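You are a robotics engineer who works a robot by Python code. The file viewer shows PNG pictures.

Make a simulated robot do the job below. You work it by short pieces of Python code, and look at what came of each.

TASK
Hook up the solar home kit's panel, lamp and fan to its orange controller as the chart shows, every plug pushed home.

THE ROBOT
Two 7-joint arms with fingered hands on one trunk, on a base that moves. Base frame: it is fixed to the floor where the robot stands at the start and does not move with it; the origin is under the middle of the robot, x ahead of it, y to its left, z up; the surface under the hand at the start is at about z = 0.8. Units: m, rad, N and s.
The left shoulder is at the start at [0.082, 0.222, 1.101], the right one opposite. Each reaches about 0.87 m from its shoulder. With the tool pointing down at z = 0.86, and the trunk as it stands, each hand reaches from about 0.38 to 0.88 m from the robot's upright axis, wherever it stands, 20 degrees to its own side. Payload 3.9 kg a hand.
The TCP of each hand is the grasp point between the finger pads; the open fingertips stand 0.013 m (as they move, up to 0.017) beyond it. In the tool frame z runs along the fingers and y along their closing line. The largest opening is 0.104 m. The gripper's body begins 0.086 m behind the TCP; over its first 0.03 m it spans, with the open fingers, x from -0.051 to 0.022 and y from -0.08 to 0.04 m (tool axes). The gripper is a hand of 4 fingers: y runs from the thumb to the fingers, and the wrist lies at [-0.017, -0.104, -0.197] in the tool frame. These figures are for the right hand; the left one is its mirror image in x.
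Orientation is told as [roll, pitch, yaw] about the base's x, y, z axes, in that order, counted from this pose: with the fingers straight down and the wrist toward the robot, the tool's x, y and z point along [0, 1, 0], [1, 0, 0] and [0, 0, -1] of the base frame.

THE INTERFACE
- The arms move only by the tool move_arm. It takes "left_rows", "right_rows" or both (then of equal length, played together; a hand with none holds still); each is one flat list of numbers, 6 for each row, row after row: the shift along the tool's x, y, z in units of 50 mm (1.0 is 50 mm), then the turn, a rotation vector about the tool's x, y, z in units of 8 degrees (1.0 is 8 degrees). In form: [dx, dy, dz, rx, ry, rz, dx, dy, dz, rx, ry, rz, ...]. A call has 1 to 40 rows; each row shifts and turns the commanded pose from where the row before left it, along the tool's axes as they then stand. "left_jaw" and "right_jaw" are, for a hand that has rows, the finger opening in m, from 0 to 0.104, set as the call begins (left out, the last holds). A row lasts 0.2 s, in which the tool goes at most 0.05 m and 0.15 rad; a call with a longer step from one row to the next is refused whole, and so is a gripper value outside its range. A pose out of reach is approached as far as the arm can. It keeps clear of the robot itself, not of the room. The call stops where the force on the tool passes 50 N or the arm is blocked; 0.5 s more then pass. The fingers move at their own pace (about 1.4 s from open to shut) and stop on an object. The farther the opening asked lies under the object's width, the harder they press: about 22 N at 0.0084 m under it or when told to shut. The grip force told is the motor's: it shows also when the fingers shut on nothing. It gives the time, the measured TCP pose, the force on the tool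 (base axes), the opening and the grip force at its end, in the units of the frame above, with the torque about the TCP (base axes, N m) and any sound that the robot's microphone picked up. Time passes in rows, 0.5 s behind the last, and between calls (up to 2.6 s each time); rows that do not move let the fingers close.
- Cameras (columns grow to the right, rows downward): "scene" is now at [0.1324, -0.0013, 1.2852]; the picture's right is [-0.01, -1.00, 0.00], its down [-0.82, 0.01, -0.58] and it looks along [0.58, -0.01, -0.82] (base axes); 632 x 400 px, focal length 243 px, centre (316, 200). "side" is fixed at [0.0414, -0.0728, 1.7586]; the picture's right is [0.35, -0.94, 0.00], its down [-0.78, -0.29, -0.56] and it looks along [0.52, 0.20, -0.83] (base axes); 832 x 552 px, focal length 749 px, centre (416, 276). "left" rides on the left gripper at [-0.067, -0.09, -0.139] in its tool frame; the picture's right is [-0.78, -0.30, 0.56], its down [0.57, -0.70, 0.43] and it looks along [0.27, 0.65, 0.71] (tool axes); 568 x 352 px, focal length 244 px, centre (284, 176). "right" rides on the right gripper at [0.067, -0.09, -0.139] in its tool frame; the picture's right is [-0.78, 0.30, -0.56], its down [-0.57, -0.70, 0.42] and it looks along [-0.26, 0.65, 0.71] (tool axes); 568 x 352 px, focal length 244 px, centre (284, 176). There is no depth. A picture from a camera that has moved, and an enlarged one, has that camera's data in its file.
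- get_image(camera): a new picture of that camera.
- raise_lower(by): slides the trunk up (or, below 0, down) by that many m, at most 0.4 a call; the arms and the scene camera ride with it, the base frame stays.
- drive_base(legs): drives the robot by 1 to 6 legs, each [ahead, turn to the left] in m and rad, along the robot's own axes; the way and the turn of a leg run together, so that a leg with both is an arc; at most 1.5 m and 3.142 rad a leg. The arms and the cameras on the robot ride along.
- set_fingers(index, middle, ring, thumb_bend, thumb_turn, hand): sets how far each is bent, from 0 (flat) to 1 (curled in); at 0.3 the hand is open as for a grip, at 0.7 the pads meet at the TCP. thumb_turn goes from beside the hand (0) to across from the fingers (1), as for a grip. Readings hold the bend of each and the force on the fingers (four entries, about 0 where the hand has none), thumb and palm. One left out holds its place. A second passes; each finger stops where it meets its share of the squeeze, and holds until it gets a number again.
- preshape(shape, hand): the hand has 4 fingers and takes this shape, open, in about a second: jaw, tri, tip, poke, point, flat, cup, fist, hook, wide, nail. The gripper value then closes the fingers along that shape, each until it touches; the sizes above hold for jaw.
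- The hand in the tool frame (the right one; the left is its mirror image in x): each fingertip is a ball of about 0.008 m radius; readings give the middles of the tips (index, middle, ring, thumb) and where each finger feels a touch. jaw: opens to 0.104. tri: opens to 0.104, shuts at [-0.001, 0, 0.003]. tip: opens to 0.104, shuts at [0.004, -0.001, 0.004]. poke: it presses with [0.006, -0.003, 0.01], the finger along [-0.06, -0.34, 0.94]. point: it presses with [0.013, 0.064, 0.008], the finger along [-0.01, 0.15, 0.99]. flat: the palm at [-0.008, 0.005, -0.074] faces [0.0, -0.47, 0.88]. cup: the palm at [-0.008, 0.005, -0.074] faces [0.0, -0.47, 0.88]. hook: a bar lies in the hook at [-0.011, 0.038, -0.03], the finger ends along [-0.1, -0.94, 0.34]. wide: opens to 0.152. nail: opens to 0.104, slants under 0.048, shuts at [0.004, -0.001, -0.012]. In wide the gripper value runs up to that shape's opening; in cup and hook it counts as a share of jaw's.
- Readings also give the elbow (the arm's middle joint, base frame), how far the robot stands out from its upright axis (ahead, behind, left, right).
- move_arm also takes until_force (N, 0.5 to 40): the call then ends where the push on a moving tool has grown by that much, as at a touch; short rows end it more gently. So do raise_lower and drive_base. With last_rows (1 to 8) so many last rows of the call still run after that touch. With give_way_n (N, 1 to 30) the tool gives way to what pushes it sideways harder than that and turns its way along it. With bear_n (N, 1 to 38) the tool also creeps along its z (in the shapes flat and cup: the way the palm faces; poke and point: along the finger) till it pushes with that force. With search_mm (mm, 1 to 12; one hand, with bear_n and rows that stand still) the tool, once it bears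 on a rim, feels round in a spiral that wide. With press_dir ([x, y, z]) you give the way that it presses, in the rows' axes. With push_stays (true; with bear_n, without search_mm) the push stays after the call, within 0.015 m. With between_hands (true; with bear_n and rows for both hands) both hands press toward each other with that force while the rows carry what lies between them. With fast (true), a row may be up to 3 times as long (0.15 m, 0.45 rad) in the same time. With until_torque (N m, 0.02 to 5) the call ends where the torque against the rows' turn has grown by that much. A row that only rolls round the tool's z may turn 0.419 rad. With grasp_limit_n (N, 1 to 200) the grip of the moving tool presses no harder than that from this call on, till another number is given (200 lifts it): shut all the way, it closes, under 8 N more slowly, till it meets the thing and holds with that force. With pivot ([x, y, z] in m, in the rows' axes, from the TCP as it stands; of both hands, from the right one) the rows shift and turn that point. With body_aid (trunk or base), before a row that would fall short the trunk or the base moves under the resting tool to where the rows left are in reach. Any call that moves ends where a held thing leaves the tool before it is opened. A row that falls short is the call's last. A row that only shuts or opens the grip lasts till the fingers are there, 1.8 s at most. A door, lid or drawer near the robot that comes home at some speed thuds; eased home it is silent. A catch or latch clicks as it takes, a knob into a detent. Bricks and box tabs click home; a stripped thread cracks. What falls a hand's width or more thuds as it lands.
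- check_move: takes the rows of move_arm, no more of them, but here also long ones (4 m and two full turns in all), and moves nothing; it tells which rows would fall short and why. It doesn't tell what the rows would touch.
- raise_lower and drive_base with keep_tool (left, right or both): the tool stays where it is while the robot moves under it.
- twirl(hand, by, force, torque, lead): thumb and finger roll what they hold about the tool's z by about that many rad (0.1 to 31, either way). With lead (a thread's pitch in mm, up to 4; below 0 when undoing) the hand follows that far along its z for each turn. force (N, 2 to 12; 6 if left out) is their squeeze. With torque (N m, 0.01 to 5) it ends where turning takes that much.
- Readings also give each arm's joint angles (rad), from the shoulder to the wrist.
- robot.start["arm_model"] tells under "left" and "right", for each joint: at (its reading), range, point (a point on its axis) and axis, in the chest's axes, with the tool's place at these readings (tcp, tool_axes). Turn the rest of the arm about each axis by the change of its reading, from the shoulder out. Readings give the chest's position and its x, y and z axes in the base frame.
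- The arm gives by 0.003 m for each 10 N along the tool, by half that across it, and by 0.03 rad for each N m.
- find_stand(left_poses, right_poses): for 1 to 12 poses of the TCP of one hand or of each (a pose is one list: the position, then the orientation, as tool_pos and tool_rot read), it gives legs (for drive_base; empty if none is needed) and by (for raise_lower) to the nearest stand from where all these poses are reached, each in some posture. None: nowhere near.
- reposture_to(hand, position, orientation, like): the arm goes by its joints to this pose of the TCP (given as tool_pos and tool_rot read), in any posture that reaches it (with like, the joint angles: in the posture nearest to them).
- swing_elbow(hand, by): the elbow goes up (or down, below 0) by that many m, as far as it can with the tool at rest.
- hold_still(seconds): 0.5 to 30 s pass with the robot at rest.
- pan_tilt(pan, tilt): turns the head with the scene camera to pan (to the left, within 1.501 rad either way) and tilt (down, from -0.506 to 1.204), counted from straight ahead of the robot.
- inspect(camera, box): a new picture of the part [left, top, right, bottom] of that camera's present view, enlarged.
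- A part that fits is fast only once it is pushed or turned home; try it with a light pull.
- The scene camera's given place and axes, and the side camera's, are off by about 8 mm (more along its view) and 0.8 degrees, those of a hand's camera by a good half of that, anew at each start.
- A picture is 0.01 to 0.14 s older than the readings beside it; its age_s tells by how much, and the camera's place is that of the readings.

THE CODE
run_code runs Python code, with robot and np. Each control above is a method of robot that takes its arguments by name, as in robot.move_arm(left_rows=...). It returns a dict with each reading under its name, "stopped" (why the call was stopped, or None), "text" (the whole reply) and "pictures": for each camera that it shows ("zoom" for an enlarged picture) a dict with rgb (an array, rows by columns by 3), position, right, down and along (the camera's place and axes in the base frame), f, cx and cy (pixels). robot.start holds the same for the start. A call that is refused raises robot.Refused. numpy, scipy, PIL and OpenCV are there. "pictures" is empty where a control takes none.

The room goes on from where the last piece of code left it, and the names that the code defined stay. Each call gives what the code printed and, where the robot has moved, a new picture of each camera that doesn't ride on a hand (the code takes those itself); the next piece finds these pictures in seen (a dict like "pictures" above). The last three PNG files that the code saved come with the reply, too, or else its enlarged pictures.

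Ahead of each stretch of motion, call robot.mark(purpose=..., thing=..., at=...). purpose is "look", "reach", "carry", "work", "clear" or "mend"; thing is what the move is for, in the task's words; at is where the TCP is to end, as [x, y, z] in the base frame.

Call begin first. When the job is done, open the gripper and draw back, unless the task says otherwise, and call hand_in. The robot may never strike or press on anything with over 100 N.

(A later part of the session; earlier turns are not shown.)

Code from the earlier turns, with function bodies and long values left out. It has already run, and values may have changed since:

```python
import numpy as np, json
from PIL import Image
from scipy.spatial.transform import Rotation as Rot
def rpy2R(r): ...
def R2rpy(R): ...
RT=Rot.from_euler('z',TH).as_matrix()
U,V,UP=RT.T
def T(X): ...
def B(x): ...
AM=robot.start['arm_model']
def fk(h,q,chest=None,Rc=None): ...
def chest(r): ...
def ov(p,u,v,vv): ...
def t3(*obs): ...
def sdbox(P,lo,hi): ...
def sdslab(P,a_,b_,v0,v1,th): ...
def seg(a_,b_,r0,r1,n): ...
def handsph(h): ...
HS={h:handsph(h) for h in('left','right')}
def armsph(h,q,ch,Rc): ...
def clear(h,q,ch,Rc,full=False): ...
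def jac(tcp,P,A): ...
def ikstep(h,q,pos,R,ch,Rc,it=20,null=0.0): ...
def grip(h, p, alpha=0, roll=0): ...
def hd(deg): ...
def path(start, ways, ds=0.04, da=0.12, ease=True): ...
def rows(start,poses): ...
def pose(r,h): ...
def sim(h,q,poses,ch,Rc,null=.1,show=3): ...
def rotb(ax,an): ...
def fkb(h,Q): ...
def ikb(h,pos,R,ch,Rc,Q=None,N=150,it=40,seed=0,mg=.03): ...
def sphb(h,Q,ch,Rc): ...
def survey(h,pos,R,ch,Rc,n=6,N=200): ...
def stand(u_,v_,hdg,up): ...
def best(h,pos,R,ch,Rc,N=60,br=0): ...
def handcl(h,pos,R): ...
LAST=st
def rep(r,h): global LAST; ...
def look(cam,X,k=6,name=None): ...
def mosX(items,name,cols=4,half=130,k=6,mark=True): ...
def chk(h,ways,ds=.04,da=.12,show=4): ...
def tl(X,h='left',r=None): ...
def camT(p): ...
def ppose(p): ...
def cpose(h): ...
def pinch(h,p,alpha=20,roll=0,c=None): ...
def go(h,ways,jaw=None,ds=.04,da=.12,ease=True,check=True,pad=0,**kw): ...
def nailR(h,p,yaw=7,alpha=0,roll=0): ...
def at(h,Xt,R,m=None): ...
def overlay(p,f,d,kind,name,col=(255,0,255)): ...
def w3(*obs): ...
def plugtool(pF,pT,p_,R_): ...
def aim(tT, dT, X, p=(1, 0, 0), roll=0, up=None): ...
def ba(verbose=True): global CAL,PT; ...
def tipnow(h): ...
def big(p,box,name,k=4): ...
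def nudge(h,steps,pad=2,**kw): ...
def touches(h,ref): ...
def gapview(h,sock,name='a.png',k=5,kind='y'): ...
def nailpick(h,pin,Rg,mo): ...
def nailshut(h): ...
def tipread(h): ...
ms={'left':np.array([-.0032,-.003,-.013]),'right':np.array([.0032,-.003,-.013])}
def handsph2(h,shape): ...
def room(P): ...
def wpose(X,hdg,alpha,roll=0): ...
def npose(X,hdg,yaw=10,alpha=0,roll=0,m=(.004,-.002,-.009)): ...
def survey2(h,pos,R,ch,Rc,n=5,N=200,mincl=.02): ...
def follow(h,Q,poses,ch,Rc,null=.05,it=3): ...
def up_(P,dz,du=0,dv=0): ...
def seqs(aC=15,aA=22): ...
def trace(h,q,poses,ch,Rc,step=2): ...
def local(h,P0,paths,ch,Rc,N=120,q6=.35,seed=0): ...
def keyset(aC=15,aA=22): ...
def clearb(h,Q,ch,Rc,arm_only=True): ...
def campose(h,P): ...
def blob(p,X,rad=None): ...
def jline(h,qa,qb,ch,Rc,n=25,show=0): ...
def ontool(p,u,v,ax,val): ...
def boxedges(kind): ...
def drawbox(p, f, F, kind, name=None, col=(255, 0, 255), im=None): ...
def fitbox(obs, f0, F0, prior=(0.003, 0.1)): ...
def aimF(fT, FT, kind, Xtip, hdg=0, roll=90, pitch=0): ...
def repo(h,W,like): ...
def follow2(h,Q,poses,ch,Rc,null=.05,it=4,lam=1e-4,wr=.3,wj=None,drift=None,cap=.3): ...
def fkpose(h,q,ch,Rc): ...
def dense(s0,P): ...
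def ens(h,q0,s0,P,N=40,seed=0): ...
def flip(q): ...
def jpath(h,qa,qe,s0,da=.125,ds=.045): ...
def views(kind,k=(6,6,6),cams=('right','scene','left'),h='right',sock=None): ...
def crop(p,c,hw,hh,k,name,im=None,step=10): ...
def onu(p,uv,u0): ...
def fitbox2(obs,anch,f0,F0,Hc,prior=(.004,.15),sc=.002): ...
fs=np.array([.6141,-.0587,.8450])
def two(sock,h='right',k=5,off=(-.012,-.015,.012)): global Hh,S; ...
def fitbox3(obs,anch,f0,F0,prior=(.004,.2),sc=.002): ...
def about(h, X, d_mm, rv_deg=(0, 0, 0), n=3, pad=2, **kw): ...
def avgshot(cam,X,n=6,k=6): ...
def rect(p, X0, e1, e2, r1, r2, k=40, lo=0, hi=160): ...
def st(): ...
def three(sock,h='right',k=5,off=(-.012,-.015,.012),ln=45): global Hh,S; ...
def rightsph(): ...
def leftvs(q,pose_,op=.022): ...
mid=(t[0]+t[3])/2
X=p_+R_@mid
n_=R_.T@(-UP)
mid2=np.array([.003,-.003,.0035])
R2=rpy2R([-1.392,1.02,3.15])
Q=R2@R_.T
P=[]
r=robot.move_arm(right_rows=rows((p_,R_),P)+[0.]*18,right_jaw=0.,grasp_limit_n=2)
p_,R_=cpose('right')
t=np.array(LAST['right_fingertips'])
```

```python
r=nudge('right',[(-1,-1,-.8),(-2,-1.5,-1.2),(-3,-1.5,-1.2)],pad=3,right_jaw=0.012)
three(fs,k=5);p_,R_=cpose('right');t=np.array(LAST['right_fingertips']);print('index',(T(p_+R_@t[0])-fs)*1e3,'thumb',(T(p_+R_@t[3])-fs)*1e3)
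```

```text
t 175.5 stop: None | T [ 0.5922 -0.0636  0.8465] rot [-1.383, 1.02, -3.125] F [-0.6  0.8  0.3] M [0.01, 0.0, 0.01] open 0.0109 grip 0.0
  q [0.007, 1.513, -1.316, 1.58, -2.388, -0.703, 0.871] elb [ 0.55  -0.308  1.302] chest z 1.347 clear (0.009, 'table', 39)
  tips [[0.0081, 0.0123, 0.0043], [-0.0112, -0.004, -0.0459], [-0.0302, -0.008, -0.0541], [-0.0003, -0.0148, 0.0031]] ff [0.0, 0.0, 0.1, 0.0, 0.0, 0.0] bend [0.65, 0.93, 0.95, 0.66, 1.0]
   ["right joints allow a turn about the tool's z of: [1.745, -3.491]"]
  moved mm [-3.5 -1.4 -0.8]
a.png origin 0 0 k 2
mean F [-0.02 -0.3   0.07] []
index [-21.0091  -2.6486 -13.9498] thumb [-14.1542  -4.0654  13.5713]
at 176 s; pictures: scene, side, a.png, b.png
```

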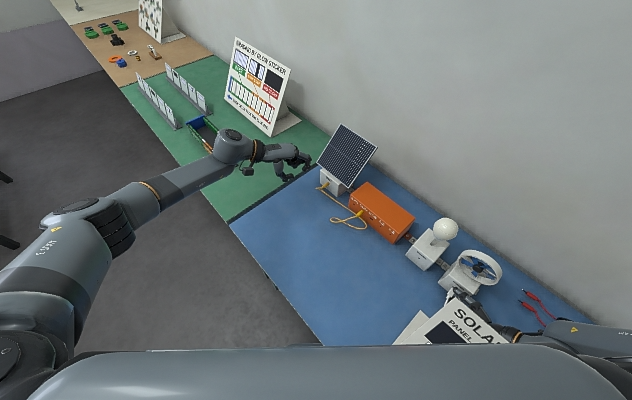

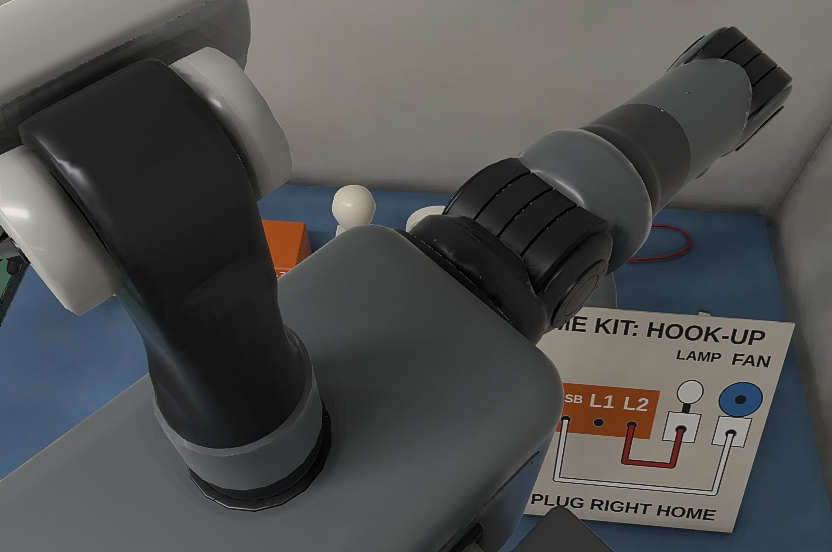

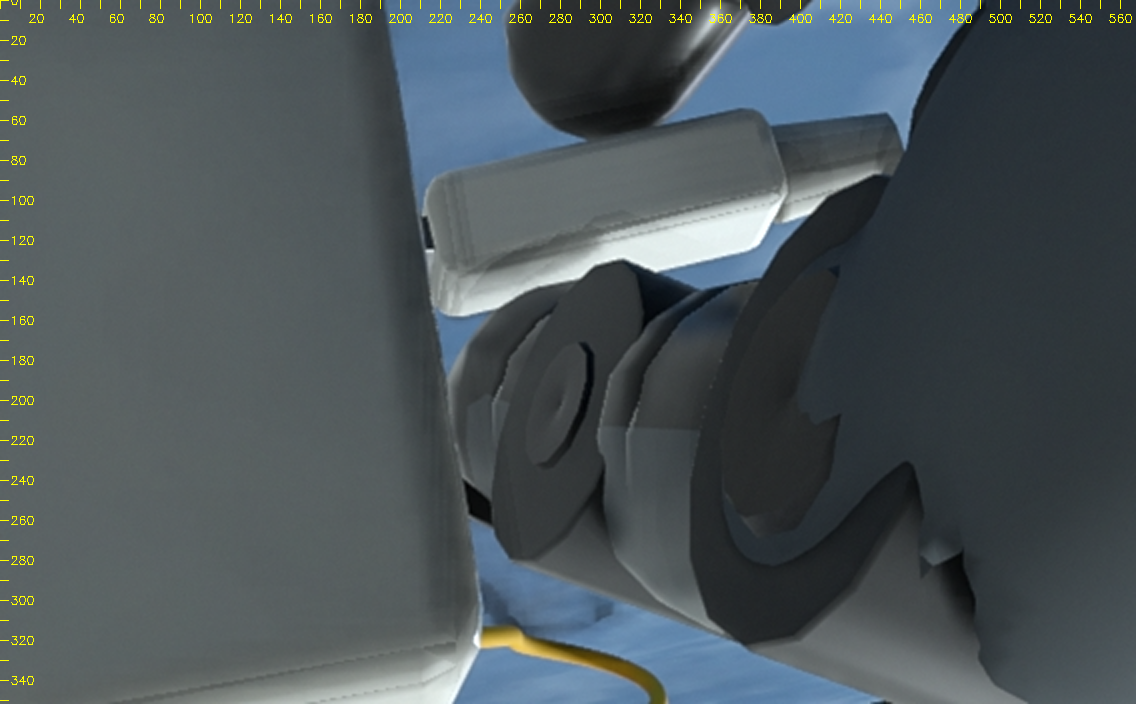

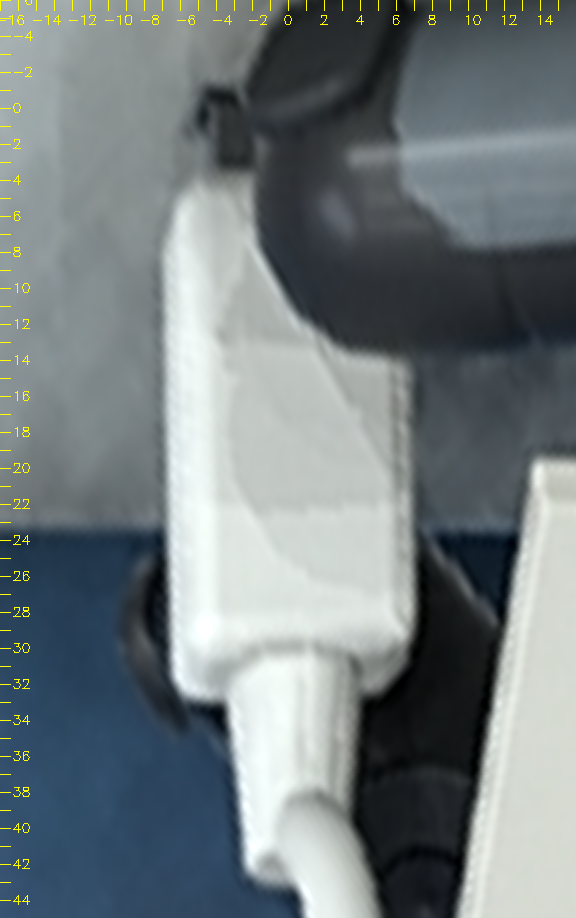

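```python
robot.mark(purpose='mend',thing="fan's white plug",at=[float(x) for x in p_+B([-.004,-.01,-.001])])
r=nudge('right',[(-1.5,-3,-.5),(-3,-6.5,-1),(-4,-10,-1)],pad=1)
three(fs,k=5);p_,R_=cpose('right');t=np.array(LAST['right_fingertips']);print('index',(T(p_+R_@t[0])-fs)*1e3,'thumb',(T(p_+R_@t[3])-fs)*1e3)
S2=avgshot('scene',B(fs+[-.03,0,0]),3);Image.fromarray(rect(S2,fs,(0,-1,0),(-1,0,0),(-40,40),(-10,90),9,10,215)).save('c.png')
```

```text
t 176.5 stop: None | T [ 0.5882 -0.0734  0.8456] rot [-1.381, 1.018, -3.128] F [-0.5  0.  -0.8] M [0.0, 0.01, -0.02] open 0.0109 grip 0.0
  q [-0.01, 1.517, -1.319, 1.573, -2.384, -0.726, 0.86] elb [ 0.549 -0.307  1.306] chest z 1.347 clear (0.009, 'table', 39)
  tips [[0.0081, 0.0123, 0.0043], [-0.0112, -0.004, -0.0459], [-0.0302, -0.008, -0.0541], [-0.0003, -0.0148, 0.0031]] ff [0.0, 0.0, 0.0, 0.0, 0.0, 0.0] bend [0.65, 0.93, 0.95, 0.66, 1.0]
   ["right joints allow a turn about the tool's z of: [1.745, -3.491]"]
  moved mm [ -3.5 -10.5  -0.3]
a.png origin 0 0 k 2
mean F None []
index [-24.5469 -13.1273 -14.2649] thumb [-17.6957 -14.5762  13.2555]
at 177 s; pictures: scene, side, a.png, b.png, c.png
```

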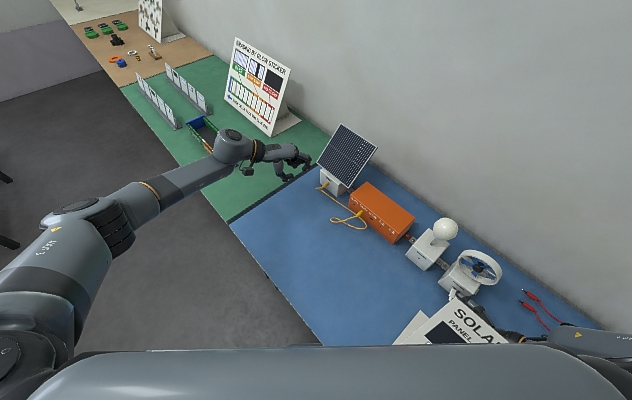

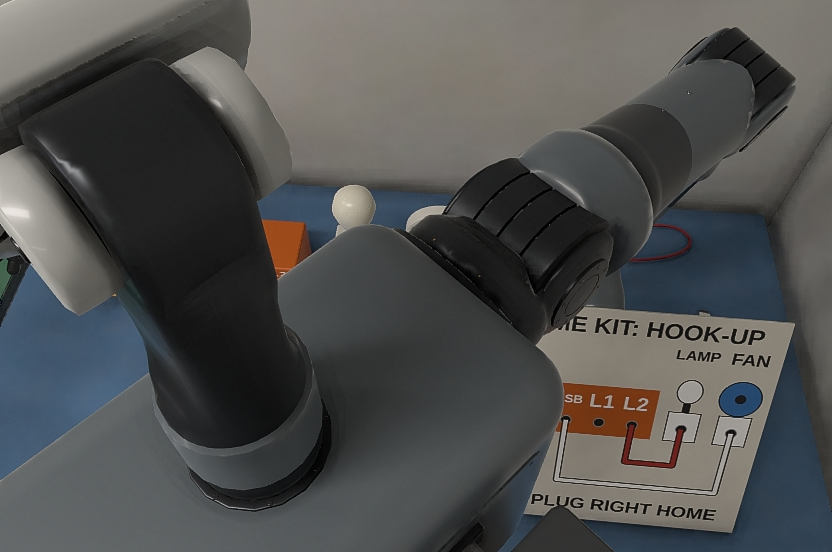

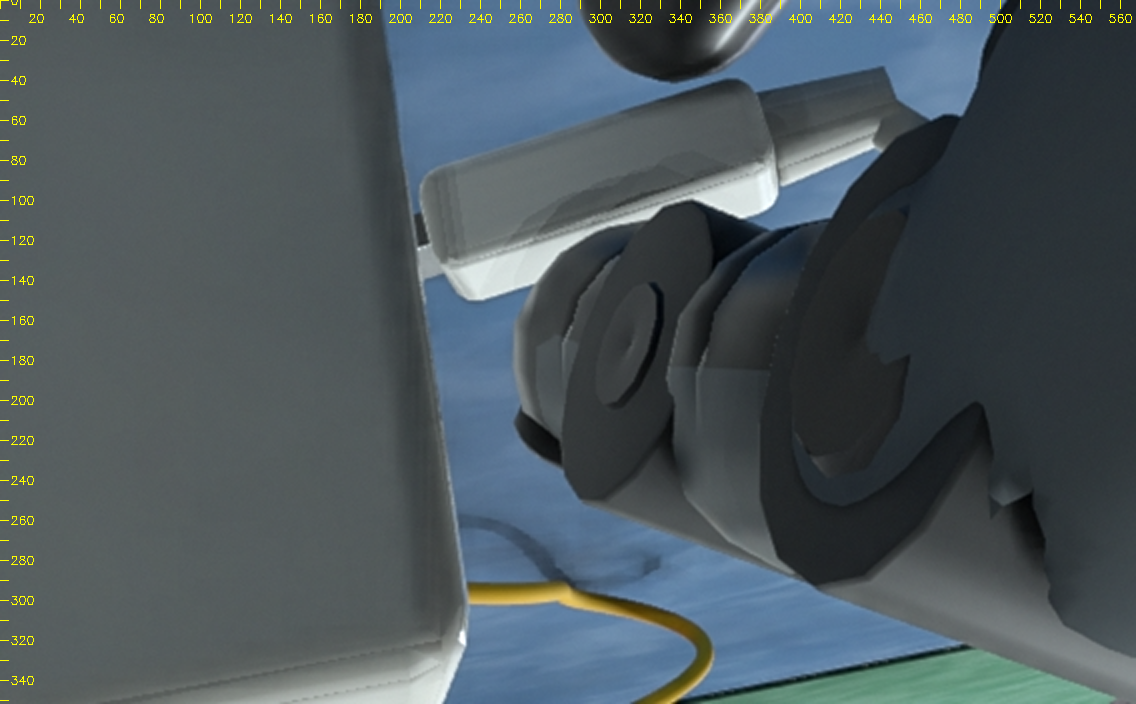

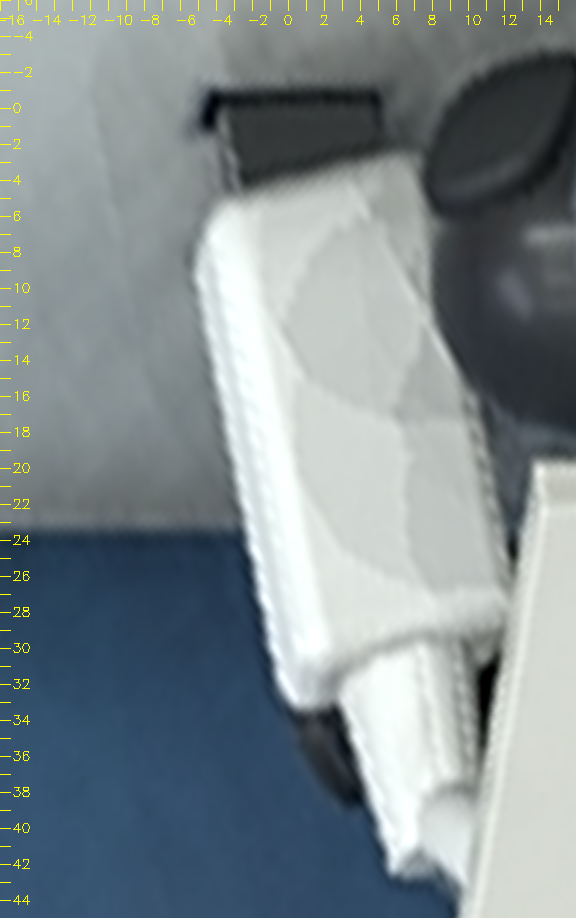

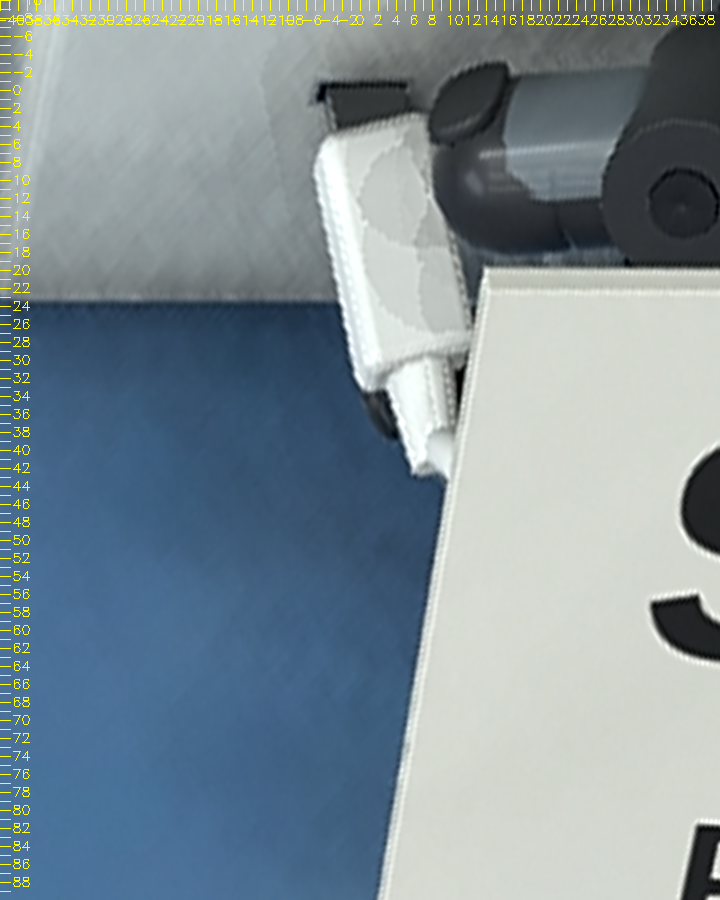

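```python
p=robot.inspect(camera='right',box=[220,60,500,290])['pictures']['zoom'];Image.fromarray(np.asarray(p['rgb'])).resize((1120,920)).save('a.png')
p=robot.inspect(camera='side',box=[560,200,832,500])['pictures']['zoom'];Image.fromarray(np.asarray(p['rgb'])).save('b.png')
Image.fromarray(np.asarray(robot.get_image(camera='left')['pictures']['left']['rgb'])).resize((1136,704)).save('c.png')
```

```text
at 177 s; pictures: a.png, b.png, c.png
```

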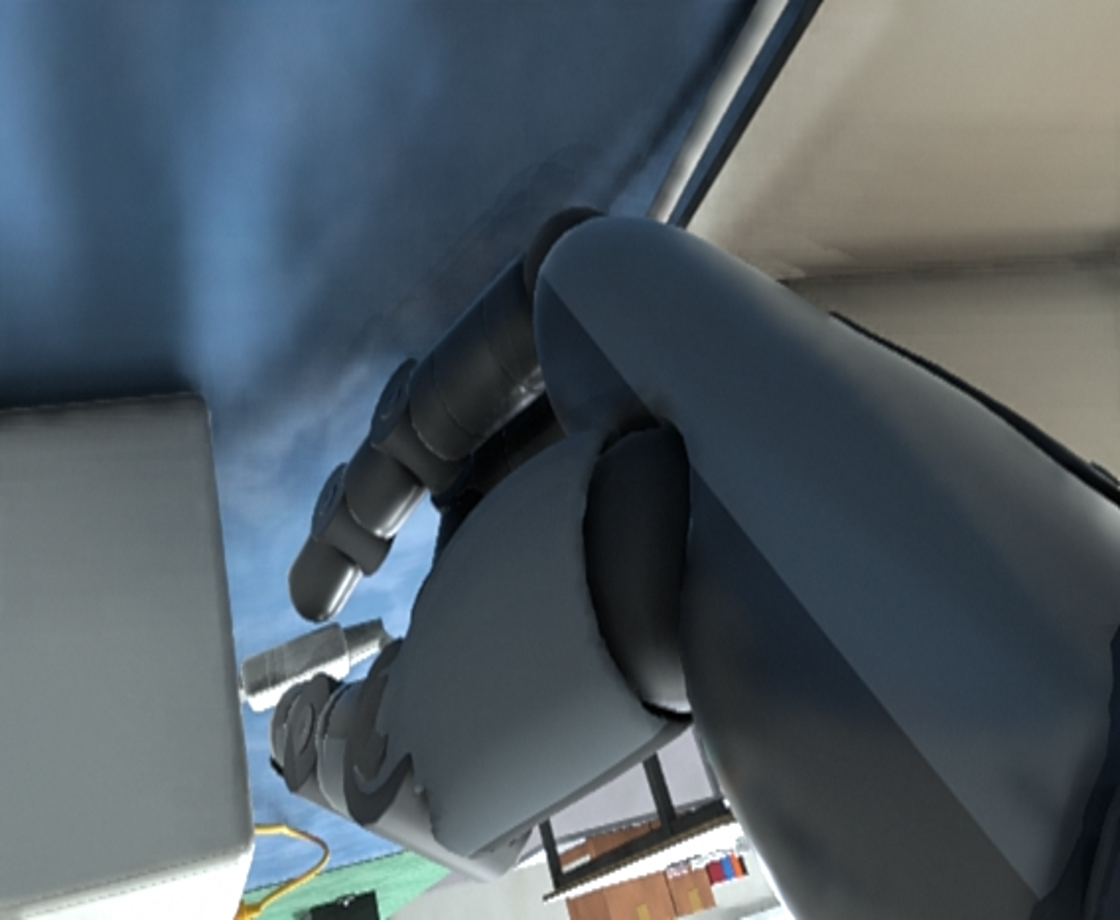

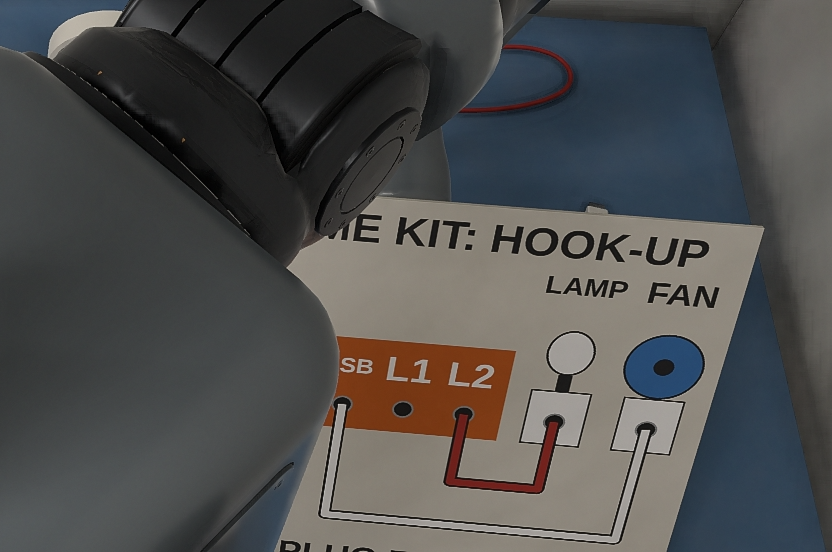

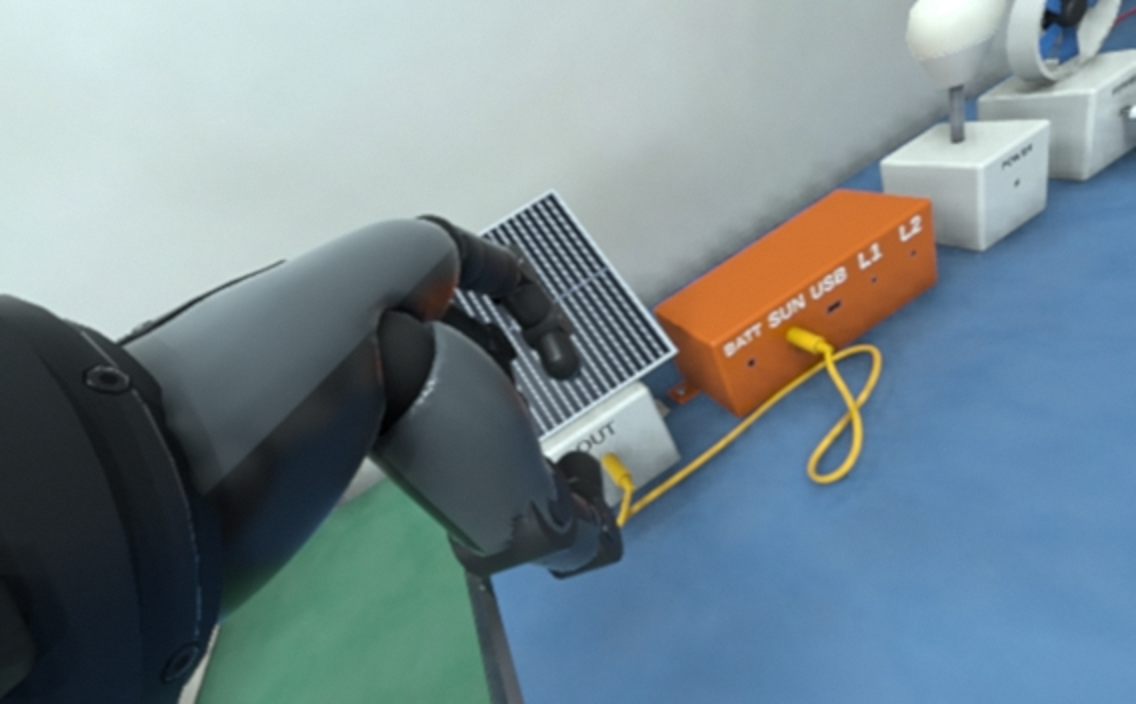

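```python
HS['right']=handsph2('right','nail');ch,Rc=chest(LAST);q0=np.array(LAST['right_joint angles']);s0=cpose('right')
Xs=fs+[-.0353,-.0075,-.0044]
res_=[]
for roll in(35,40,45,50):
  for alpha in(8,13,18,23):
    for yaw in(18,25,31):
        R=nailR('right',hd(0),yaw,alpha,roll);Wg=(at('right',Xs,R,ms['right']),R);Wh=(at('right',fs+[-.031,0,0],R,ms['right']),R)
        Wo=(s0[0]+B([0,-.04,.004]),s0[1]);Wu=(Wg[0]-R[:,2]*.06+B([.012,-.01,.012]),R)
        P=path(s0,[Wo,Wu],.02,.1,False)+path(Wu,[Wg],.015,.1,False)+[Wh]
        Q,err,cl,who,mg,spd,H=follow('right',q0[None],P,ch,Rc)
        hc=min(handcl('right',*w)[0][1] for w in P[4:])
        if err[0]<.002: res_.append((min(cl[0],hc+.01),roll,alpha,yaw,Q[0].round(2),cl[0].round(3),who[0],hc,mg[0].round(2),spd[0].round(2)))
for x in sorted(res_,key=lambda x:(x[1],-x[0])): 
    if x[0]>.008: print(x[1:])
```

```text
at 177 s; pictures: none, as the robot has not moved
```

```python
print(len(res_))
for x in sorted(res_,key=lambda x:-x[0])[:12]: print(x)
R=nailR('right',hd(0),25,15,45);Wg=(at('right',Xs,R,ms['right']),R);Wh=(at('right',fs+[-.031,0,0],R,ms['right']),R)
Wo=(s0[0]+B([0,-.04,.004]),s0[1]);Wu=(Wg[0]-R[:,2]*.06+B([.012,-.01,.012]),R)
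P=path(s0,[Wo,Wu],.02,.1,False)+path(Wu,[Wg],.015,.1,False)+[Wh]
trace('right',q0,P,ch,Rc,1);print([handcl('right',*w)[0] for w in P])
print('shoulder',T(fk('right',q0,ch,Rc)[2][1]))
```

```text
6
(np.float64(0.0028594049283708345), 45, 18, 18, array([ 0.53,  1.62, -1.6 ,  1.97, -2.31,  0.39,  0.69]), np.float64(0.003), 'chart@12', 0.012, np.float64(0.39), np.float64(0.2))
(np.float64(0.0017615733907123537), 50, 18, 18, array([ 0.11,  1.63, -1.18,  1.94, -2.25,  0.31,  0.53]), np.float64(0.002), 'chart@10', 0.01, np.float64(0.42), np.float64(0.17))
(np.float64(0.0014126799901205203), 50, 23, 31, array([ 0.38,  1.64, -1.51,  1.92, -2.16,  0.16,  0.71]), np.float64(0.001), 'chart@8', 0.009, np.float64(0.44), np.float64(0.16))
(np.float64(-0.002219843026845157), 35, 23, 25, array([ 0.51,  1.58, -1.51,  1.98, -2.24,  0.62,  0.77]), np.float64(-0.002), 'chart@14', 0.013, np.float64(0.33), np.float64(0.17))
(np.float64(-0.0034961418671150615), 40, 23, 25, array([ 0.23,  1.6 , -1.24,  1.98, -2.25,  0.54,  0.71]), np.float64(-0.003), 'chart@12', 0.013, np.float64(0.34), np.float64(0.17))
(np.float64(-0.00921563363726561), 50, 23, 18, array([ 0.15,  1.62, -1.54,  2.07, -0.27, -0.42, -1.49]), np.float64(-0.009), 'chart@10', 0.01, np.float64(0.38), np.float64(0.64))
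0 [ 0.59 -0.1   0.85] [-0.01  1.53 -1.38  1.54 -2.37 -0.8   0.85] 0.061 chart elb [ 0.55 -0.31  1.31] off [1.  0.1 0.1]
1 [ 0.59 -0.11  0.85] [ 0.01  1.55 -1.43  1.52 -2.36 -0.84  0.84] 0.060 chart elb [ 0.55 -0.31  1.31] off [1.  0.1 0.1]
2 [ 0.59 -0.11  0.85] [ 0.08  1.6  -1.49  1.6  -2.36 -0.74  0.83] 0.054 chart elb [ 0.55 -0.31  1.33] off [1.  0.1 0.1]
3 [ 0.59 -0.11  0.86] [ 0.16  1.66 -1.55  1.68 -2.38 -0.63  0.84] 0.048 chart elb [ 0.56 -0.3   1.35] off [1.  0.1 0.1]
4 [ 0.59 -0.11  0.86] [ 0.27  1.72 -1.63  1.76 -2.41 -0.5   0.87] 0.042 chart elb [ 0.56 -0.3   1.36] off [1.  0.2 0.1]
5 [ 0.59 -0.11  0.86] [ 0.43  1.76 -1.75  1.84 -2.48 -0.37  0.93] 0.036 chart elb [ 0.56 -0.29  1.38] off [1.  0.3 0.1]
6 [ 0.58 -0.11  0.87] [ 0.71  1.8  -2.    1.92 -2.59 -0.24  1.03] 0.033 chart elb [ 0.57 -0.28  1.39] off [0.9 0.4 0.2]
7 [ 0.58 -0.11  0.87] [ 1.11  1.8  -2.37  1.99 -2.74 -0.1   1.19] 0.030 chart elb [ 0.57 -0.27  1.41] off [0.8 0.6 0.2]
8 [ 0.61 -0.04  0.9 ] [ 1.45  1.74 -2.55  2.04 -2.74  0.01  1.22] 0.053 chart elb [ 0.58 -0.25  1.42] off [0.7 0.6 0.3]
9 [0.63 0.06 0.98] [ 1.68  1.8  -2.55  2.12 -2.35  0.11  0.77] 0.075 chart elb [ 0.57 -0.26  1.43] off [0.9 0.3 0.3]
10 [ 0.58 -0.1   0.87] [ 1.24  1.77 -2.55  1.97 -1.58  0.06 -0.03] 0.027 chart elb [ 0.57 -0.27  1.41] off [ 0.9 -0.5 -0.1]
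11 [ 0.58 -0.09  0.86] [ 1.14  1.72 -2.45  1.95 -1.51  0.06 -0.07] 0.028 chart elb [ 0.58 -0.26  1.4 ] off [ 0.8 -0.5 -0.1]
12 [ 0.58 -0.08  0.85] [ 1.1   1.67 -2.38  1.92 -1.65  0.07  0.11] 0.028 chart elb [ 0.59 -0.25  1.39] off [ 0.9 -0.4 -0.1]
13 [ 0.58 -0.07  0.84] [ 1.05  1.61 -2.29  1.89 -1.82  0.1   0.32] 0.028 chart elb [ 0.6  -0.24  1.38] off [ 1.  -0.2 -0.1]
14 [ 0.58 -0.06  0.83] [ 0.99  1.57 -2.21  1.87 -1.91  0.13  0.44] 0.027 ring elb [ 0.6  -0.23  1.36] off [ 1.  -0.  -0.1]
15 [ 0.58 -0.05  0.83] [ 0.97  1.58 -2.17  1.87 -1.83  0.15  0.35] 0.029 ring elb [ 0.6  -0.23  1.37] off [ 1.  -0.1 -0.1]
err 0.2368 cl 0.027 chart@10 margin 0.02 step 0.80
[('table', -0.001), ('table', 0.001), ('table', 0.007), ('table', 0.014), ('table', 0.021), ('fan', 0.026), ('fan', 0.027), ('fan', 0.029), ('fan', 0.034), ('fan', 0.04), ('fan', 0.031), ('fan', 0.024), ('fan', 0.019), ('fan', 0.017), ('table', 0.012), ('fan', 0.012)]
shoulder [ 0.3269 -0.1239  1.3471]
at 177 s; pictures: none, as the robot has not moved
```

```python
print([l for l in LAST['text'].split('\n') if l.startswith(('stands','trunk','robot x','head','chest'))]);print({k:v for k,v in robot.start.items() if k not in('pictures','text','arm_model') and not k.startswith(('left','right'))})
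base0=B(np.array([.112,-.029,0]))
def turned(deg,dz=0,ahead=0):
    Q=Rot.from_rotvec(UP*np.radians(deg)).as_matrix();c=base0+Q@(ch-base0)+UP*dz;R=Q@Rc;f=R[:,0]*[1,1,0];return c+ahead*f/np.linalg.norm(f),R
def best(W,c,R_c,N=120):
    Q,ok=ikb('right',W[0],W[1],c,R_c,N=N,mg=.1);Q=Q[ok&(abs(Q[:,5])>.3)]
    if not len(Q): return None
    cl,nm,E=clearb('right',Q,c,R_c);i=cl.argmax();return cl[i].round(3),nm[i],Q[i].round(2)
for deg in(0,15,30):
  for roll in(-10,0,15,30):
    for alpha,yaw in((20,25),(28,31)):
        R=nailR('right',hd(0),yaw,alpha,roll);W=(at('right',fs+[-.034,0,0],R,ms['right']),R)
        print(deg,roll,alpha,yaw,handcl('right',*W)[:2],best(W,*turned(deg)))
```

```text
['trunk travel left (down, up): [-0.801, 0.139]', 'robot x, y, heading: [0.1138, 0.0033, 1.136]', 'stands out: [0.692, 0.235, 0.419, 0.587]', 'chest position: [0.1168, 0.0026, 1.347]', 'chest axes: [[0.4242, 0.9055, -0.0001], [-0.9055, 0.4242, 0.0001], [0.0002, 0.0, 1.0]]', 'head pan, tilt: [-0.014, 0.956]']
{'stopped': None, 'time_s': 0.0, 'trunk travel left (down, up)': [-0.55, 0.39], 'robot x, y, heading': [-0.0032, 0.0, -0.003], 'stands out': [0.675, 0.235, 0.53, 0.487], 'chest position': [0.0001, -0.0011, 1.0975], 'chest axes': [[1.0, 0.0, -0.0002], [0.0, 1.0, 0.0], [0.0002, 0.0, 1.0]], 'head pan, tilt': [-0.014, 0.956]}
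0 -10 20 25 [('bulb', 0.001), ('fan', 0.016)] (np.float64(0.033), 'bulb', array([ 1.37,  0.88, -2.47,  1.98,  1.49, -1.05, -2.03]))
0 -10 28 31 [('fan', 0.015), ('bulb', 0.022)] (np.float64(0.023), 'chart', array([ 1.23,  0.99, -2.32,  2.01,  1.29, -1.19, -1.81]))
0 0 20 25 [('fan', 0.015), ('ring', 0.023)] (np.float64(0.015), 'chart', array([-0.3 , -0.3 ,  0.13,  1.76, -0.74, -1.73,  2.69]))
0 0 28 31 [('fan', 0.015), ('ring', 0.031)] (np.float64(0.021), 'bulb', array([-0.15,  0.9 , -0.45,  1.84, -2.64,  1.78,  0.43]))
0 15 20 25 [('ring', 0.013), ('fan', 0.015)] (np.float64(0.022), 'chart', array([-0.32,  0.98, -0.29,  1.9 , -2.48,  1.53,  0.22]))
0 15 28 31 [('fan', 0.015), ('ring', 0.026)] (np.float64(0.009), 'chart', array([-0.38,  0.9 , -0.24,  1.95, -2.61,  1.52,  0.35]))
0 30 20 25 [('ring', 0.015), ('fan', 0.016)] (np.float64(0.015), 'chart', array([ 1.34,  1.32, -2.47,  1.93, -2.15,  0.45,  1.04]))
0 30 28 31 [('fan', 0.015), ('table', 0.021)] (np.float64(0.003), 'chart', array([ 1.35,  1.26, -2.47,  1.98, -2.4 ,  0.51,  1.49]))
15 -10 20 25 [('bulb', 0.001), ('fan', 0.016)] (np.float64(0.033), 'chart', array([ 1.06,  1.31, -2.3 ,  2.1 ,  1.25, -1.1 , -1.96]))
15 -10 28 31 [('fan', 0.015), ('bulb', 0.022)] (np.float64(0.022), 'chart', array([ 0.79,  1.37, -2.02,  2.12,  1.07, -1.24, -1.78]))
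15 0 20 25 [('fan', 0.015), ('ring', 0.023)] (np.float64(0.012), 'self', array([-0.44, -0.29,  0.3 ,  1.89, -0.6 , -1.72,  2.72]))
15 0 28 31 [('fan', 0.015), ('ring', 0.031)] (np.float64(0.023), 'bulb', array([-0.59,  0.81, -0.06,  1.93, -2.7 ,  1.72,  0.39]))
15 15 20 25 [('ring', 0.013), ('fan', 0.015)] (np.float64(0.023), 'chart', array([-0.77,  0.72,  0.14,  1.99, -2.59,  1.5 ,  0.07]))
15 15 28 31 [('fan', 0.015), ('ring', 0.026)] (np.float64(0.01), 'chart', array([-0.8 ,  0.65,  0.14,  2.03, -2.69,  1.46,  0.22]))
15 30 20 25 [('ring', 0.015), ('fan', 0.016)] (np.float64(0.017), 'chart', array([ 1.11, -0.3 ,  2.4 ,  2.02, -0.68, -1.16,  1.33]))
15 30 28 31 [('fan', 0.015), ('table', 0.021)] (np.float64(0.006), 'chart', array([ 1.16,  1.54, -2.47,  2.08, -2.71,  0.5 ,  1.76]))
30 -10 20 25 [('bulb', 0.001), ('fan', 0.016)] (np.float64(0.034), 'bulb', array([-0.05,  1.58, -1.29,  2.15,  1.07, -1.19, -2.02]))
30 -10 28 31 [('fan', 0.015), ('bulb', 0.022)] (np.float64(0.022), 'chart', array([-0.11,  1.55, -1.25,  2.17,  0.95, -1.22, -1.8 ]))
30 0 20 25 [('fan', 0.015), ('ring', 0.023)] (np.float64(0.036), 'bulb', array([ 1.01, -0.3 ,  2.44,  1.87, -1.21, -0.87,  1.94]))
30 0 28 31 [('fan', 0.015), ('ring', 0.031)] (np.float64(0.025), 'bulb', array([-0.93,  0.65,  0.19,  1.97, -2.68,  1.59,  0.36]))
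30 15 20 25 [('ring', 0.013), ('fan', 0.015)] (np.float64(0.023), 'chart', array([-1.05,  0.43,  0.38,  2.01, -2.6 ,  1.4 , -0.05]))
30 15 28 31 [('fan', 0.015), ('ring', 0.026)] (np.float64(0.007), 'chart', array([ 0.94, -0.3 ,  2.41,  2.02, -0.7 , -1.03,  1.71]))
30 30 20 25 [('ring', 0.015), ('fan', 0.016)] (np.float64(0.025), 'chart', array([-0.69,  1.77, -1.05,  2.08, -0.33, -0.35, -1.  ]))
30 30 28 31 [('fan', 0.015), ('table', 0.021)] (np.float64(0.011), 'chart', array([-0.8 ,  1.72, -0.94,  2.09, -0.34, -0.45, -0.87]))
at 177 s; pictures: none, as the robot has not moved
```

```python
for dz in(0,.12):
  c_,R_c=turned(0,dz)
  for roll,alpha,yaw in((15,20,25),(8,20,25),(8,24,28),(15,14,22),(22,16,22),(5,16,15)):
    R=nailR('right',hd(0),yaw,alpha,roll);W=(at('right',fs+[-.035,-.003,-.002],R,ms['right']),R)
    Q,ok=ikb('right',W[0],W[1],c_,R_c,N=400,mg=.05);Q=Q[ok&(Q[:,5]>0)&(Q[:,4]<-1)&(Q[:,2]<.6)&(Q[:,1]>0)];Q=Q[np.argsort(Q[:,2])]
    cl,nm,E=clearb('right',Q,c_,R_c);print(dz,roll,alpha,yaw,handcl('right',W[0]+U*.005,R)[:2])
    print('   ',' | '.join('q3 %.1f q5 %.1f %.3f %s'%(Q[i,2],Q[i,4],cl[i],nm[i]) for i in np.unique([np.abs(Q[:,2]-x).argmin() for x in np.arange(-2.4,.5,.4)])))
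```

```text
0 15 20 25 [('ring', 0.01), ('fan', 0.011)]
    q3 -2.4 q5 -1.9 0.017 chart | q3 -2.0 q5 -2.0 0.017 chart | q3 -1.6 q5 -2.1 0.018 chart | q3 -1.2 q5 -2.1 0.018 chart | q3 -0.8 q5 -2.2 0.019 chart | q3 -0.4 q5 -2.4 0.020 chart | q3 0.0 q5 -2.8 -0.028 chart | q3 0.0 q5 -2.8 -0.028 chart
0 8 20 25 [('fan', 0.01), ('ring', 0.012)]
    q3 -2.4 q5 -1.7 0.004 bulb | q3 -2.0 q5 -1.9 0.006 bulb | q3 -1.6 q5 -2.0 0.010 bulb | q3 -1.2 q5 -2.1 0.013 bulb | q3 -0.8 q5 -2.2 0.019 bulb | q3 -0.4 q5 -2.5 0.031 bulb | q3 -0.1 q5 -2.8 -0.025 chart
0 8 24 28 [('fan', 0.01), ('ring', 0.016)]
    q3 -2.4 q5 -1.8 0.008 bulb | q3 -2.0 q5 -2.0 0.010 bulb | q3 -1.6 q5 -2.1 0.013 bulb | q3 -1.2 q5 -2.2 0.017 bulb | q3 -0.8 q5 -2.3 0.023 bulb | q3 -0.4 q5 -2.5 0.028 chart | q3 -0.1 q5 -2.8 -0.022 chart
0 15 14 22 [('ring', 0.005), ('fan', 0.009)]
    q3 -2.4 q5 -1.7 0.020 bulb | q3 -2.0 q5 -1.9 0.023 ring | q3 -1.6 q5 -1.9 0.022 ring | q3 -1.2 q5 -2.0 0.022 ring | q3 -0.8 q5 -2.1 0.022 ring | q3 -0.4 q5 -2.3 0.023 ring | q3 0.0 q5 -2.8 -0.026 chart | q3 0.1 q5 -2.8 -0.031 chart
0 22 16 22 [('ring', 0.006), ('fan', 0.012)]
    q3 -2.4 q5 -1.9 0.021 chart | q3 -2.0 q5 -2.0 0.021 chart | q3 -1.6 q5 -2.0 0.021 chart | q3 -1.2 q5 -2.1 0.021 chart | q3 -0.8 q5 -2.1 0.021 chart | q3 -0.4 q5 -2.3 0.021 chart | q3 -0.0 q5 -2.6 -0.007 chart | q3 0.2 q5 -2.8 -0.033 chart
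0 5 16 15 [('fan', 0.016), ('ring', 0.019)]
    q3 -2.4 q5 -1.7 -0.002 bulb | q3 -2.0 q5 -1.9 -0.000 bulb | q3 -1.6 q5 -2.0 0.002 bulb | q3 -1.2 q5 -2.2 0.006 bulb | q3 -0.8 q5 -2.3 0.012 bulb | q3 -0.4 q5 -2.6 0.025 bulb | q3 -0.2 q5 -2.8 -0.012 chart
0.12 15 20 25 [('ring', 0.01), ('fan', 0.011)]
    q3 -2.4 q5 -1.7 0.017 chart | q3 -2.0 q5 -1.9 0.018 chart | q3 -1.6 q5 -2.1 0.018 chart | q3 -1.3 q5 -2.2 0.018 chart | q3 -0.8 q5 -2.4 0.019 chart | q3 -0.4 q5 -2.7 0.021 chart | q3 -0.2 q5 -2.8 0.023 chart
0.12 8 20 25 [('fan', 0.01), ('ring', 0.012)]
    q3 -2.4 q5 -1.6 0.007 bulb | q3 -2.0 q5 -1.9 0.008 bulb | q3 -1.6 q5 -2.1 0.013 bulb | q3 -1.2 q5 -2.3 0.019 bulb | q3 -0.8 q5 -2.5 0.028 bulb | q3 -0.4 q5 -2.8 0.034 ring | q3 -0.3 q5 -2.8 0.035 ring
0.12 8 24 28 [('fan', 0.01), ('ring', 0.016)]
    q3 -2.4 q5 -1.7 0.010 bulb | q3 -2.0 q5 -1.9 0.012 bulb | q3 -1.6 q5 -2.1 0.015 bulb | q3 -1.2 q5 -2.3 0.021 bulb | q3 -0.8 q5 -2.5 0.028 chart | q3 -0.4 q5 -2.8 0.030 chart | q3 -0.4 q5 -2.8 0.030 chart
0.12 15 14 22 [('ring', 0.005), ('fan', 0.009)]
    q3 -2.4 q5 -1.6 0.023 ring | q3 -2.0 q5 -1.8 0.022 ring | q3 -1.6 q5 -2.0 0.022 ring | q3 -1.3 q5 -2.1 0.022 ring | q3 -0.8 q5 -2.3 0.023 ring | q3 -0.4 q5 -2.6 0.026 ring | q3 -0.1 q5 -2.8 0.028 chart
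0.12 22 16 22 [('ring', 0.006), ('fan', 0.012)]
    q3 -2.4 q5 -1.8 0.021 chart | q3 -2.0 q5 -1.9 0.021 chart | q3 -1.6 q5 -2.1 0.021 chart | q3 -1.2 q5 -2.2 0.021 chart | q3 -0.8 q5 -2.4 0.021 chart | q3 -0.4 q5 -2.5 0.022 chart | q3 -0.0 q5 -2.8 0.018 chart
0.12 5 16 15 [('fan', 0.016), ('ring', 0.019)]
    q3 -2.4 q5 -1.6 0.000 bulb | q3 -2.0 q5 -1.9 0.002 bulb | q3 -1.6 q5 -2.1 0.005 bulb | q3 -1.2 q5 -2.3 0.010 bulb | q3 -0.8 q5 -2.6 0.020 bulb | q3 -0.5 q5 -2.8 0.031 bulb
at 177 s; pictures: none, as the robot has not moved
```

```python
from scipy.optimize import minimize
def clall(h,Q,ch,Rc,extra=None):
    C,r,E=sphb(h,Q,ch,Rc);X=C.reshape(-1,3)@RT;D=room(X)
    if extra: D.update(extra(X))
    ks=list(D);return np.stack([D[k].reshape(len(Q),-1)-r for k in ks],2),ks
def optpath(h,qa,qb,ch,Rc,n=14,m_arm=.04,m_hand=.025,w=3000,extra=None,Q0=None,tcpw=8,it=150):
    qa=np.array(qa,float);qb=np.array(qb,float);rg=np.array(AM[h]['range'])
    Q0=np.linspace(qa,qb,n+2)[1:-1] if Q0 is None else Q0
    def pen(Q):
        d,ks=clall(h,Q,ch,Rc,extra);m=np.r_[np.full(19,m_arm),np.full(d.shape[1]-19,m_hand)]
        return w*(np.maximum(m[None,:,None]-d,0)**2).sum((1,2))
    def f(x):
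        Q=x.reshape(n,7);A=np.r_[[qa],Q,[qb]];dQ=np.diff(A,axis=0);Qs=np.concatenate([Q]+[Q+1e-4*np.eye(7)[i] for i in range(7)]);p=pen(Qs).reshape(8,n)
        t=fkb(h,np.r_[[qa],Qs,[qb]])[0];ta,tb=t[0],t[-1];t=t[1:-1].reshape(8,n,3);dT=np.diff(np.r_[[ta],t[0],[tb]],axis=0);gT=2*(dT[:-1]-dT[1:])
        c=n*((dQ**2).sum()+tcpw*(dT**2).sum())+p[0].sum()
        g=n*(2*(dQ[:-1]-dQ[1:])+tcpw*np.einsum('nk,ink->ni',gT,(t[1:]-t[0])/1e-4))+((p[1:]-p[0])/1e-4).T
        return c,g.ravel()
    s=minimize(f,Q0.ravel(),jac=True,method='L-BFGS-B',bounds=[(a+.15,b-.15) for a,b in rg]*n,options=dict(maxiter=it))
    return np.r_[[qa],s.x.reshape(n,7),[qb]]
def showpath(h,A,ch,Rc,extra=None,step=1):
    d,ks=clall(h,A,ch,Rc,extra);t=(fkb(h,A)[0]@Rc.T+ch)@RT
    for i in list(range(0,len(A)-1,step))+[len(A)-1]:
        a,b=d[i,:19].min(0),d[i,19:].min(0);print(i,t[i].round(3),A[i].round(2),'arm %.3f %s hand %.3f %s'%(a.min(),ks[a.argmin()],b.min(),ks[b.argmin()]))
def capsule(X,a,b,r):
    a=np.array(a);b=np.array(b);s=np.clip((X-a)@(b-a)/((b-a)@(b-a)),0,1);return np.linalg.norm(X-a-s[:,None]*(b-a),axis=1)-r
plugC=lambda X:{'plug':capsule(X,fs,fs+[-.042,-.009,-.005],.008)}
Ch,rh=handsph2('right','tip');HS['right']=(np.r_[Ch,[[.008,.012,.004],[0,-.015,.003]]],np.r_[rh,.008,.008])
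RgC=nailR('right',hd(0),24,19,16);WuC=(at('right',Xs+[.004,0,.062],RgC,ms['right']),RgC)
Wo=(s0[0]+B([0,-.035,.006]),s0[1]);qo=follow('right',q0[None],path(s0,[Wo],.02,.1,False),ch,Rc)[0][0]
Q,ok=ikb('right',WuC[0],WuC[1],ch,Rc,N=400,mg=.05);Q=Q[ok&(Q[:,5]>0)&(Q[:,4]<-1)&(Q[:,2]<.6)&(Q[:,1]>0)];qu=Q[np.abs(Q[:,2]+1.5).argmin()];print(qo.round(2),qu.round(2))
A=optpath('right',qo,qu,ch,Rc,extra=plugC);showpath('right',A,ch,Rc,plugC)
```

```text
[ 0.01  1.55 -1.42  1.54 -2.35 -0.83  0.84] [ 0.68  1.6  -1.51  2.05 -1.98  1.09  0.59]
0 [ 0.588 -0.109  0.852] [ 0.01  1.55 -1.42  1.54 -2.35 -0.83  0.84] arm 0.059 chart hand 0.014 fan
1 [ 0.575 -0.107  0.868] [ 0.04  1.63 -1.45  1.64 -2.38 -0.78  0.8 ] arm 0.046 chart hand 0.024 fan
2 [ 0.579 -0.09   0.888] [ 0.09  1.7  -1.46  1.73 -2.4  -0.72  0.77] arm 0.042 chart hand 0.023 plug
3 [ 0.579 -0.059  0.9  ] [ 0.16  1.72 -1.45  1.8  -2.41 -0.64  0.74] arm 0.040 chart hand 0.025 fan
4 [ 0.583 -0.03   0.913] [ 0.22  1.75 -1.44  1.87 -2.42 -0.54  0.71] arm 0.039 chart hand 0.024 fan
5 [ 0.592 -0.007  0.924] [ 0.29  1.78 -1.44  1.93 -2.4  -0.43  0.69] arm 0.039 chart hand 0.024 fan
6 [0.599 0.009 0.93 ] [ 0.35  1.8  -1.43  1.99 -2.37 -0.29  0.66] arm 0.039 chart hand 0.024 ring
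7 [0.604 0.02  0.933] [ 0.4   1.81 -1.43  2.04 -2.32 -0.15  0.65] arm 0.038 chart hand 0.024 ring
8 [0.608 0.022 0.931] [ 0.45  1.82 -1.43  2.08 -2.25  0.    0.64] arm 0.038 chart hand 0.024 ring
9 [0.608 0.019 0.928] [ 0.5   1.82 -1.44  2.11 -2.19  0.16  0.63] arm 0.039 chart hand 0.025 ring
10 [0.603 0.012 0.923] [ 0.54  1.81 -1.44  2.13 -2.13  0.31  0.62] arm 0.040 chart hand 0.025 lamp
11 [0.595 0.006 0.917] [ 0.57  1.78 -1.45  2.15 -2.08  0.47  0.62] arm 0.040 chart hand 0.025 fan
12 [ 0.585 -0.004  0.912] [ 0.61  1.75 -1.46  2.15 -2.02  0.63  0.61] arm 0.040 chart hand 0.024 fan
13 [ 0.581 -0.021  0.906] [ 0.64  1.71 -1.47  2.14 -1.98  0.79  0.6 ] arm 0.040 chart hand 0.025 fan
14 [ 0.581 -0.04   0.901] [ 0.67  1.67 -1.48  2.11 -1.96  0.94  0.6 ] arm 0.038 chart hand 0.024 fan
15 [ 0.583 -0.064  0.889] [ 0.68  1.6  -1.51  2.05 -1.98  1.09  0.59] arm 0.030 chart hand 0.018 fan
at 177 s; pictures: none, as the robot has not moved
```

```python
robot.mark(purpose='mend',thing="fan's white plug",at=[float(x) for x in Wo[0]])
r=go('right',[Wo],ds=.008)
three(fs,k=3,off=(-.03,-.01,0))
Image.fromarray(np.asarray(robot.get_image(camera='right')['pictures']['right']['rgb'])).resize((1136,704)).save('c.png')
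```

```text
sim q [ 0.12  1.55 -1.57  1.53 -2.3  -0.86  0.81] worst (0.007, 'fan', 48, 0) rows 7
t 178.4 stop: None | T [ 0.5886 -0.1075  0.8515] rot [-1.381, 1.019, -3.123] F [ 0.5 -0.3 -0.3] M [-0.02, 0.04, -0.01] open 0.0108 grip 0.0
  q [-0.054, 1.546, -1.339, 1.541, -2.391, -0.812, 0.86] elb [ 0.543 -0.313  1.311] chest z 1.347 clear (0.014, 'fan', 50)
  tips [[0.0077, 0.0124, 0.0048], [-0.0112, -0.004, -0.0459], [-0.0302, -0.008, -0.0541], [-0.0003, -0.0148, 0.0031]] ff [0.0, 0.0, 0.0, 0.0, 0.0, 0.0] bend [0.65, 0.93, 0.95, 0.66, 1.0]
   ["right joints allow a turn about the tool's z of: [1.571, -3.316]"]
  cpose [ 0.5876 -0.1085  0.851 ] off mm [-0.2  0.7 -0.9] deg [-0.01 -0.02  0.11]
a.png origin 0 0 k 2
mean F None []
at 178 s; pictures: scene, side, a.png, b.png, c.png
```

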